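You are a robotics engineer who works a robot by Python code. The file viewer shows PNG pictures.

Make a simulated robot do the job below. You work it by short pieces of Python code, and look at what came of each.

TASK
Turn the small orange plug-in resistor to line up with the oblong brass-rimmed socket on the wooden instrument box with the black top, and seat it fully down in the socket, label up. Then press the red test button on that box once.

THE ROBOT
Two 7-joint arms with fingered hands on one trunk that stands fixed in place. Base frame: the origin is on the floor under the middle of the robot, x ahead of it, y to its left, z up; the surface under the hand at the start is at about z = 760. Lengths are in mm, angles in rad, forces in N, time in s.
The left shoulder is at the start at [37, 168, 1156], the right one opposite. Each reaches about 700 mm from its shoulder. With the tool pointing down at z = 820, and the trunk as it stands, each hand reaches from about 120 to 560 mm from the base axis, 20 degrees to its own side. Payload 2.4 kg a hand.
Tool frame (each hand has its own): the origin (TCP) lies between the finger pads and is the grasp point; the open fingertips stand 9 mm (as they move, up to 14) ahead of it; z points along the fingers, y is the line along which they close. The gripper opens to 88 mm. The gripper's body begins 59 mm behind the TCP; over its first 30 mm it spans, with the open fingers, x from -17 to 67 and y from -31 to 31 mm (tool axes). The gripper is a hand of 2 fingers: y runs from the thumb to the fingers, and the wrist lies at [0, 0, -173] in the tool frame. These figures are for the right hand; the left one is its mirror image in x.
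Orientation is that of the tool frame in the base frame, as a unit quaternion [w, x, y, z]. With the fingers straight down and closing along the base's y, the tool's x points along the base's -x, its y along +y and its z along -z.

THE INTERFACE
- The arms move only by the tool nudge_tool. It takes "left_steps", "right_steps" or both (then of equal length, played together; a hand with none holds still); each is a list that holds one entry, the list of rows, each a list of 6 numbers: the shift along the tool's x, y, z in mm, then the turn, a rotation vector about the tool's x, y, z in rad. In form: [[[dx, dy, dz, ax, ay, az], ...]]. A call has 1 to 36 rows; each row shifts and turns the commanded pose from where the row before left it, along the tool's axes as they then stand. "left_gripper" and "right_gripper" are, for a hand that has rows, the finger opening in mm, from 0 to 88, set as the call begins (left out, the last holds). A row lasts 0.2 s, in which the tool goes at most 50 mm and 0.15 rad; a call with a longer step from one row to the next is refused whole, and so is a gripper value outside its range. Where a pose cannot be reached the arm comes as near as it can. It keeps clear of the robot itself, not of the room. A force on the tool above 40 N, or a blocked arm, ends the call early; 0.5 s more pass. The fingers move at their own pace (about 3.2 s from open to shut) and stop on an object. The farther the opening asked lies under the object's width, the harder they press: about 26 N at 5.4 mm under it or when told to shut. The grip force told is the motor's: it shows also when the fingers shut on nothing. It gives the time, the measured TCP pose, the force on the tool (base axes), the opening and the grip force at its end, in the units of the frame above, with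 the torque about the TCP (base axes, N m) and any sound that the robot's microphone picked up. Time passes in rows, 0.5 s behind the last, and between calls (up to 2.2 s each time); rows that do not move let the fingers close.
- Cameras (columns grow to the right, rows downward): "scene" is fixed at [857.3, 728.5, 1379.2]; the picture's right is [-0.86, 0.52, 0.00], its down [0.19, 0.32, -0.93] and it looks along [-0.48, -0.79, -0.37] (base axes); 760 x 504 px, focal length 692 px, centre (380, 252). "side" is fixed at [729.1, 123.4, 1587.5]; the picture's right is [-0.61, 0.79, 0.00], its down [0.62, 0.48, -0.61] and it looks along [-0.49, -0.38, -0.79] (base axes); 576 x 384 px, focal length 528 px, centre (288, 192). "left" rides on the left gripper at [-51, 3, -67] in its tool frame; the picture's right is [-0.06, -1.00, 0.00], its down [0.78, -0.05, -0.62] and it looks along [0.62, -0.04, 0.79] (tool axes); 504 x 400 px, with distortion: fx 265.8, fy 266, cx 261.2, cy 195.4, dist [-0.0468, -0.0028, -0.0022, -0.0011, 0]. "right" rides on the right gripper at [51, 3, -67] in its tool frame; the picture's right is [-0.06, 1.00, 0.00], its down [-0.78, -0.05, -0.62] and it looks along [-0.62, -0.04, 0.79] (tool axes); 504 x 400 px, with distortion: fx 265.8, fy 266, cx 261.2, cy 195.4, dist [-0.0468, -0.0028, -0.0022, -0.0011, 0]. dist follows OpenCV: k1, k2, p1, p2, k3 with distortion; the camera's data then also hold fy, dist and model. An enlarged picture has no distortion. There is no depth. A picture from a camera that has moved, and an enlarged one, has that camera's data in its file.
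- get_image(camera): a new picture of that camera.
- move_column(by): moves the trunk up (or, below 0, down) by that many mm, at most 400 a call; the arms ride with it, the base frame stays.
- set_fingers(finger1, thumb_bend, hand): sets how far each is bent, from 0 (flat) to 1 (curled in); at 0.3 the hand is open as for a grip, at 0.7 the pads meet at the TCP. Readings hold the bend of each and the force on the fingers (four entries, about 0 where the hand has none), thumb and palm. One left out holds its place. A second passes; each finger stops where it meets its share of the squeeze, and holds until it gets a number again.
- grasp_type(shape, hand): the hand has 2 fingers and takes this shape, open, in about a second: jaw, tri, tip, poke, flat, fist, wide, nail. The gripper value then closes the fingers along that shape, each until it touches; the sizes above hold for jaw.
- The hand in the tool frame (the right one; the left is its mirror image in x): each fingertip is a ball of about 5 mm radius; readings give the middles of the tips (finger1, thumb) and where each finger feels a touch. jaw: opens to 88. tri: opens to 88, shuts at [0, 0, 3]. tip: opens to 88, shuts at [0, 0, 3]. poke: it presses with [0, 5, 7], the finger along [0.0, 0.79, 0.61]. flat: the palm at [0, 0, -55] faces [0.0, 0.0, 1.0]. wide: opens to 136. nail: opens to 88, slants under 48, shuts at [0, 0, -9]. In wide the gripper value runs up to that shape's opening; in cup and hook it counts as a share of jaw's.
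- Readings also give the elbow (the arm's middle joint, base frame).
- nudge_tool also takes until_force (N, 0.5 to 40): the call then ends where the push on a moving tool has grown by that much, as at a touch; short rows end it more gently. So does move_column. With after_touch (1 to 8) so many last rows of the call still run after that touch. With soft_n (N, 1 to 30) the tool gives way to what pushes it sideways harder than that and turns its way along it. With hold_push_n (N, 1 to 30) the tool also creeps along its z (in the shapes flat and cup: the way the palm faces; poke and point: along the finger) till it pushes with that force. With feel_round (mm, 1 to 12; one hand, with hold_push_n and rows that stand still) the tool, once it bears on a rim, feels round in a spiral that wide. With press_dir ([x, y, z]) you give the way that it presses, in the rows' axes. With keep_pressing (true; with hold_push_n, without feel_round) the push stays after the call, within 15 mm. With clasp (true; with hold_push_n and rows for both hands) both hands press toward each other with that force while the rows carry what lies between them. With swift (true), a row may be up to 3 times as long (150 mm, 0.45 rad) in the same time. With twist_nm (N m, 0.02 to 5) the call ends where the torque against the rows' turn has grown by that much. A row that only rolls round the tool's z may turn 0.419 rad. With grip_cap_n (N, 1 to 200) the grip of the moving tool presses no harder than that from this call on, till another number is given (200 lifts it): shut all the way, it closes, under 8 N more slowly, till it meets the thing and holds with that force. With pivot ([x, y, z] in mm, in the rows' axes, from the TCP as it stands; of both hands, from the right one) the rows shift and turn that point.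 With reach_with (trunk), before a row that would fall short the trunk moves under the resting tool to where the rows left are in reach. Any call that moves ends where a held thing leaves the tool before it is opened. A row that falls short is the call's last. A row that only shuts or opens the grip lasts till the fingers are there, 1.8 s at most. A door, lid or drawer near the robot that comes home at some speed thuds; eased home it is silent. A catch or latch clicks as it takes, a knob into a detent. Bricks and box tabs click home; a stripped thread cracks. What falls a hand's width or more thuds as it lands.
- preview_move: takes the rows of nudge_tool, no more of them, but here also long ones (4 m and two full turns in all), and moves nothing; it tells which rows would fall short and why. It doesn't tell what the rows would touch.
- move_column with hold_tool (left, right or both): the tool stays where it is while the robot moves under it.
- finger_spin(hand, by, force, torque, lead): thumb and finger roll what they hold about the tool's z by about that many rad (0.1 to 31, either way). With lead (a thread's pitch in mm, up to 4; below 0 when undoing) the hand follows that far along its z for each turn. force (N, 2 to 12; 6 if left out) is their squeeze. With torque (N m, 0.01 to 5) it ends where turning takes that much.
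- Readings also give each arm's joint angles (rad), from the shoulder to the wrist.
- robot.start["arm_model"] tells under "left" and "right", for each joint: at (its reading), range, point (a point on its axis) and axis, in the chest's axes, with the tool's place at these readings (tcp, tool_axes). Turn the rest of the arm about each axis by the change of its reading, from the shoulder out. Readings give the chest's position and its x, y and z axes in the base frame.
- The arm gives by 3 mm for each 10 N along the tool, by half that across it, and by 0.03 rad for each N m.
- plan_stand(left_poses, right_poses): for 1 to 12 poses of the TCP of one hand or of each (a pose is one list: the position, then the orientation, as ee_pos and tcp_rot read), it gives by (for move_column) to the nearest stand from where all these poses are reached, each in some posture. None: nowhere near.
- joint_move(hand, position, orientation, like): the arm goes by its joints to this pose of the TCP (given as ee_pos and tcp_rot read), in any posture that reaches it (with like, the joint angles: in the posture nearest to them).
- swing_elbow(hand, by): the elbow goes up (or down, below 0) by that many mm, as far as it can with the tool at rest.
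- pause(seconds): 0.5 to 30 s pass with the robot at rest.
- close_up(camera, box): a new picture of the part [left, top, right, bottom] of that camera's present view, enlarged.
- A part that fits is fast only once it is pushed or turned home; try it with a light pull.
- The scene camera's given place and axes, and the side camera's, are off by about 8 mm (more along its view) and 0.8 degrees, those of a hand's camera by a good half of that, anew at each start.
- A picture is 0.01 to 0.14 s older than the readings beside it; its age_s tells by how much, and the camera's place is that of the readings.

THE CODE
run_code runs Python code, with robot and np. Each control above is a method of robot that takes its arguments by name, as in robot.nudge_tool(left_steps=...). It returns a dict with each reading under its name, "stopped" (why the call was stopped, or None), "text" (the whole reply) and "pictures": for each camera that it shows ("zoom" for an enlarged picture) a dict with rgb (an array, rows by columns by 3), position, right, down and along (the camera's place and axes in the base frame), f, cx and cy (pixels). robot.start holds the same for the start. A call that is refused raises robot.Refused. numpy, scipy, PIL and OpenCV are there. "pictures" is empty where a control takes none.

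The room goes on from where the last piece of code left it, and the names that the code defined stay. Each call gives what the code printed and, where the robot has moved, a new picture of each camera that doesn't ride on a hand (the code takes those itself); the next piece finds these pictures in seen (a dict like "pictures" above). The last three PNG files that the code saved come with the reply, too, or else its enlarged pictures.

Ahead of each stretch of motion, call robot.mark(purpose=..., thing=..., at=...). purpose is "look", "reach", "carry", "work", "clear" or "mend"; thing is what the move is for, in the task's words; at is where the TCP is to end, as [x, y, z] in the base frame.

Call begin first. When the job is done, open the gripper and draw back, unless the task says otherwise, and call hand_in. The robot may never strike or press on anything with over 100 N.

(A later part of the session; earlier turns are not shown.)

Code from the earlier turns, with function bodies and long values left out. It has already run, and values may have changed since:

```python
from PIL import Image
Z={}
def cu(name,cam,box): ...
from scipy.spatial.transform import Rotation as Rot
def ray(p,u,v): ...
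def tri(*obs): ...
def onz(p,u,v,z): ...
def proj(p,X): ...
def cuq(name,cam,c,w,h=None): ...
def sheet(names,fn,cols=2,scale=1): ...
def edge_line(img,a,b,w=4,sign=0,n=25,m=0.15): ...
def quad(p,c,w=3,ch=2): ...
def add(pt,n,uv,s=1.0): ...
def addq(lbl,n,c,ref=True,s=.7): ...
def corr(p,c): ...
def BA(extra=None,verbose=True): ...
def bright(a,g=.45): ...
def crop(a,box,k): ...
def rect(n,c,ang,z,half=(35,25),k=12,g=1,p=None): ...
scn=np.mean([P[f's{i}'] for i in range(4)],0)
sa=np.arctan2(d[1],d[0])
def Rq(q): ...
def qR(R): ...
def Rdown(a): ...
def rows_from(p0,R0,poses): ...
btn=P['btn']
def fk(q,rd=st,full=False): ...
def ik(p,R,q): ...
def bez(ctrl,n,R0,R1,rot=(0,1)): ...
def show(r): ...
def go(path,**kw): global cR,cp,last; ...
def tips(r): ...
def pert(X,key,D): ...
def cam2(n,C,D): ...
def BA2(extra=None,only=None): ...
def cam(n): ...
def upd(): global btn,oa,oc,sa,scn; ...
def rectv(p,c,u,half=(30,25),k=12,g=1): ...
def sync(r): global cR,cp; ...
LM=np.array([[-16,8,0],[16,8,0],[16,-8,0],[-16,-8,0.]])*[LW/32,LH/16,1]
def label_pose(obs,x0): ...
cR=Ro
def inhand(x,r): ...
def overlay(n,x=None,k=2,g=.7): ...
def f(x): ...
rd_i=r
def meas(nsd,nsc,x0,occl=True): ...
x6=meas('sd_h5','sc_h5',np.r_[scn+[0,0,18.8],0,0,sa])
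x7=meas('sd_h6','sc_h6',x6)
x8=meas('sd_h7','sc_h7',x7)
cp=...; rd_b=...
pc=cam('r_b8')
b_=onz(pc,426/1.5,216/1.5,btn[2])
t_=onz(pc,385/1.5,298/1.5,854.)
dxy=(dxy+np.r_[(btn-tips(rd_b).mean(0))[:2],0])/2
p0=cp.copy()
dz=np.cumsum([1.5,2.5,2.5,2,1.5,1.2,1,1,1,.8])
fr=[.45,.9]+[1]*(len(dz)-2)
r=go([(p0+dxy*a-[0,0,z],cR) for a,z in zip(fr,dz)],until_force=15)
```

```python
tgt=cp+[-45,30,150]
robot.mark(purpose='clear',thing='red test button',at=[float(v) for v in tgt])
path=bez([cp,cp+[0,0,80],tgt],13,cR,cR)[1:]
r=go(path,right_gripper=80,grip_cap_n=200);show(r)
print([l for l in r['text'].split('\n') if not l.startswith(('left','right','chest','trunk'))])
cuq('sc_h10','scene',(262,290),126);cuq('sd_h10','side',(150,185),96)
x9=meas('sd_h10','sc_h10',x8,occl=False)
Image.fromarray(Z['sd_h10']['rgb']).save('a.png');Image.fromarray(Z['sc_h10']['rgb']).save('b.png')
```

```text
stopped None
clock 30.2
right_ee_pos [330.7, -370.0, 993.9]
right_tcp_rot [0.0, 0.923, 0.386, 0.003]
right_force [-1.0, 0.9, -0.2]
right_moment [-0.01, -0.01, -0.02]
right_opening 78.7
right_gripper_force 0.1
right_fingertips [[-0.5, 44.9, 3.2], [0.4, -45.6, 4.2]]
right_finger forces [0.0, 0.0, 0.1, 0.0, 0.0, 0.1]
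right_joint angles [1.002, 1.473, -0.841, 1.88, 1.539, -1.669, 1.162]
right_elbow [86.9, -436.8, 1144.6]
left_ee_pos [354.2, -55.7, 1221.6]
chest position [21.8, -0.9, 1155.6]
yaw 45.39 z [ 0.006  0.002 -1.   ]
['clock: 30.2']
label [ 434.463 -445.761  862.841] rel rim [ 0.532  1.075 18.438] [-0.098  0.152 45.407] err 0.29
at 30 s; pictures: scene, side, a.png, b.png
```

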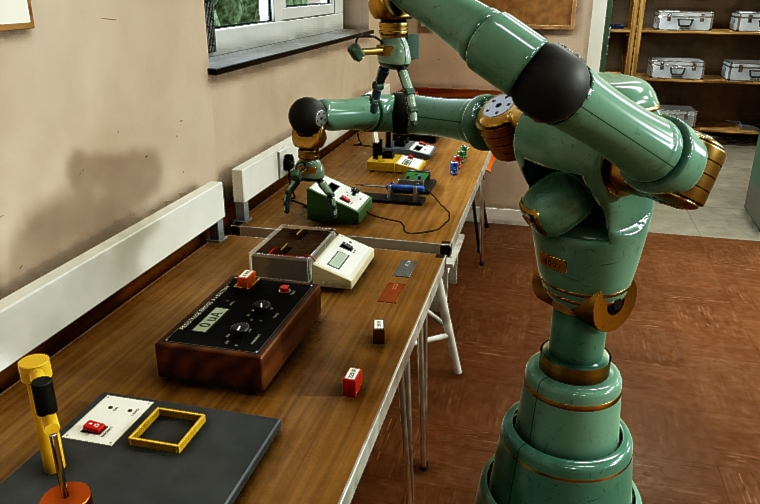

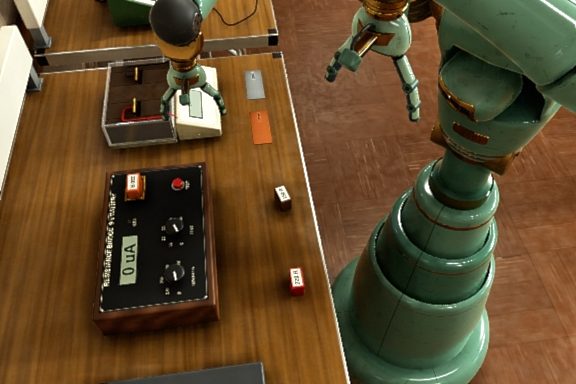

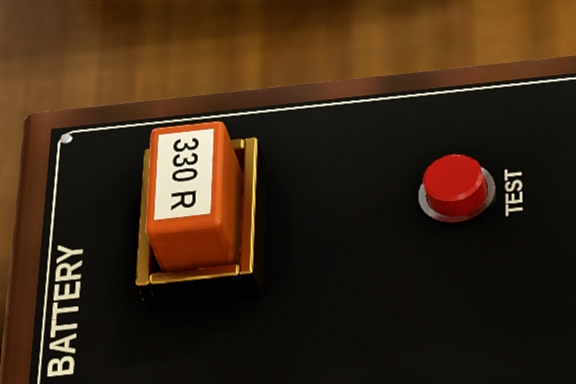

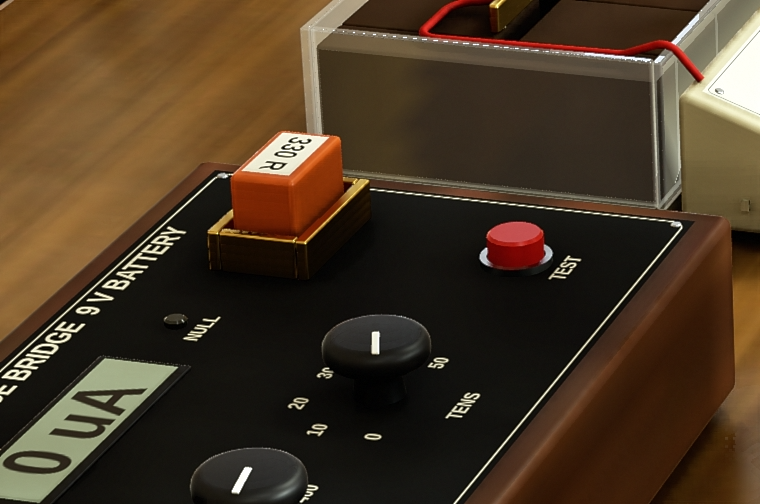

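Request:
hand_in()

```text
Handed in.
```

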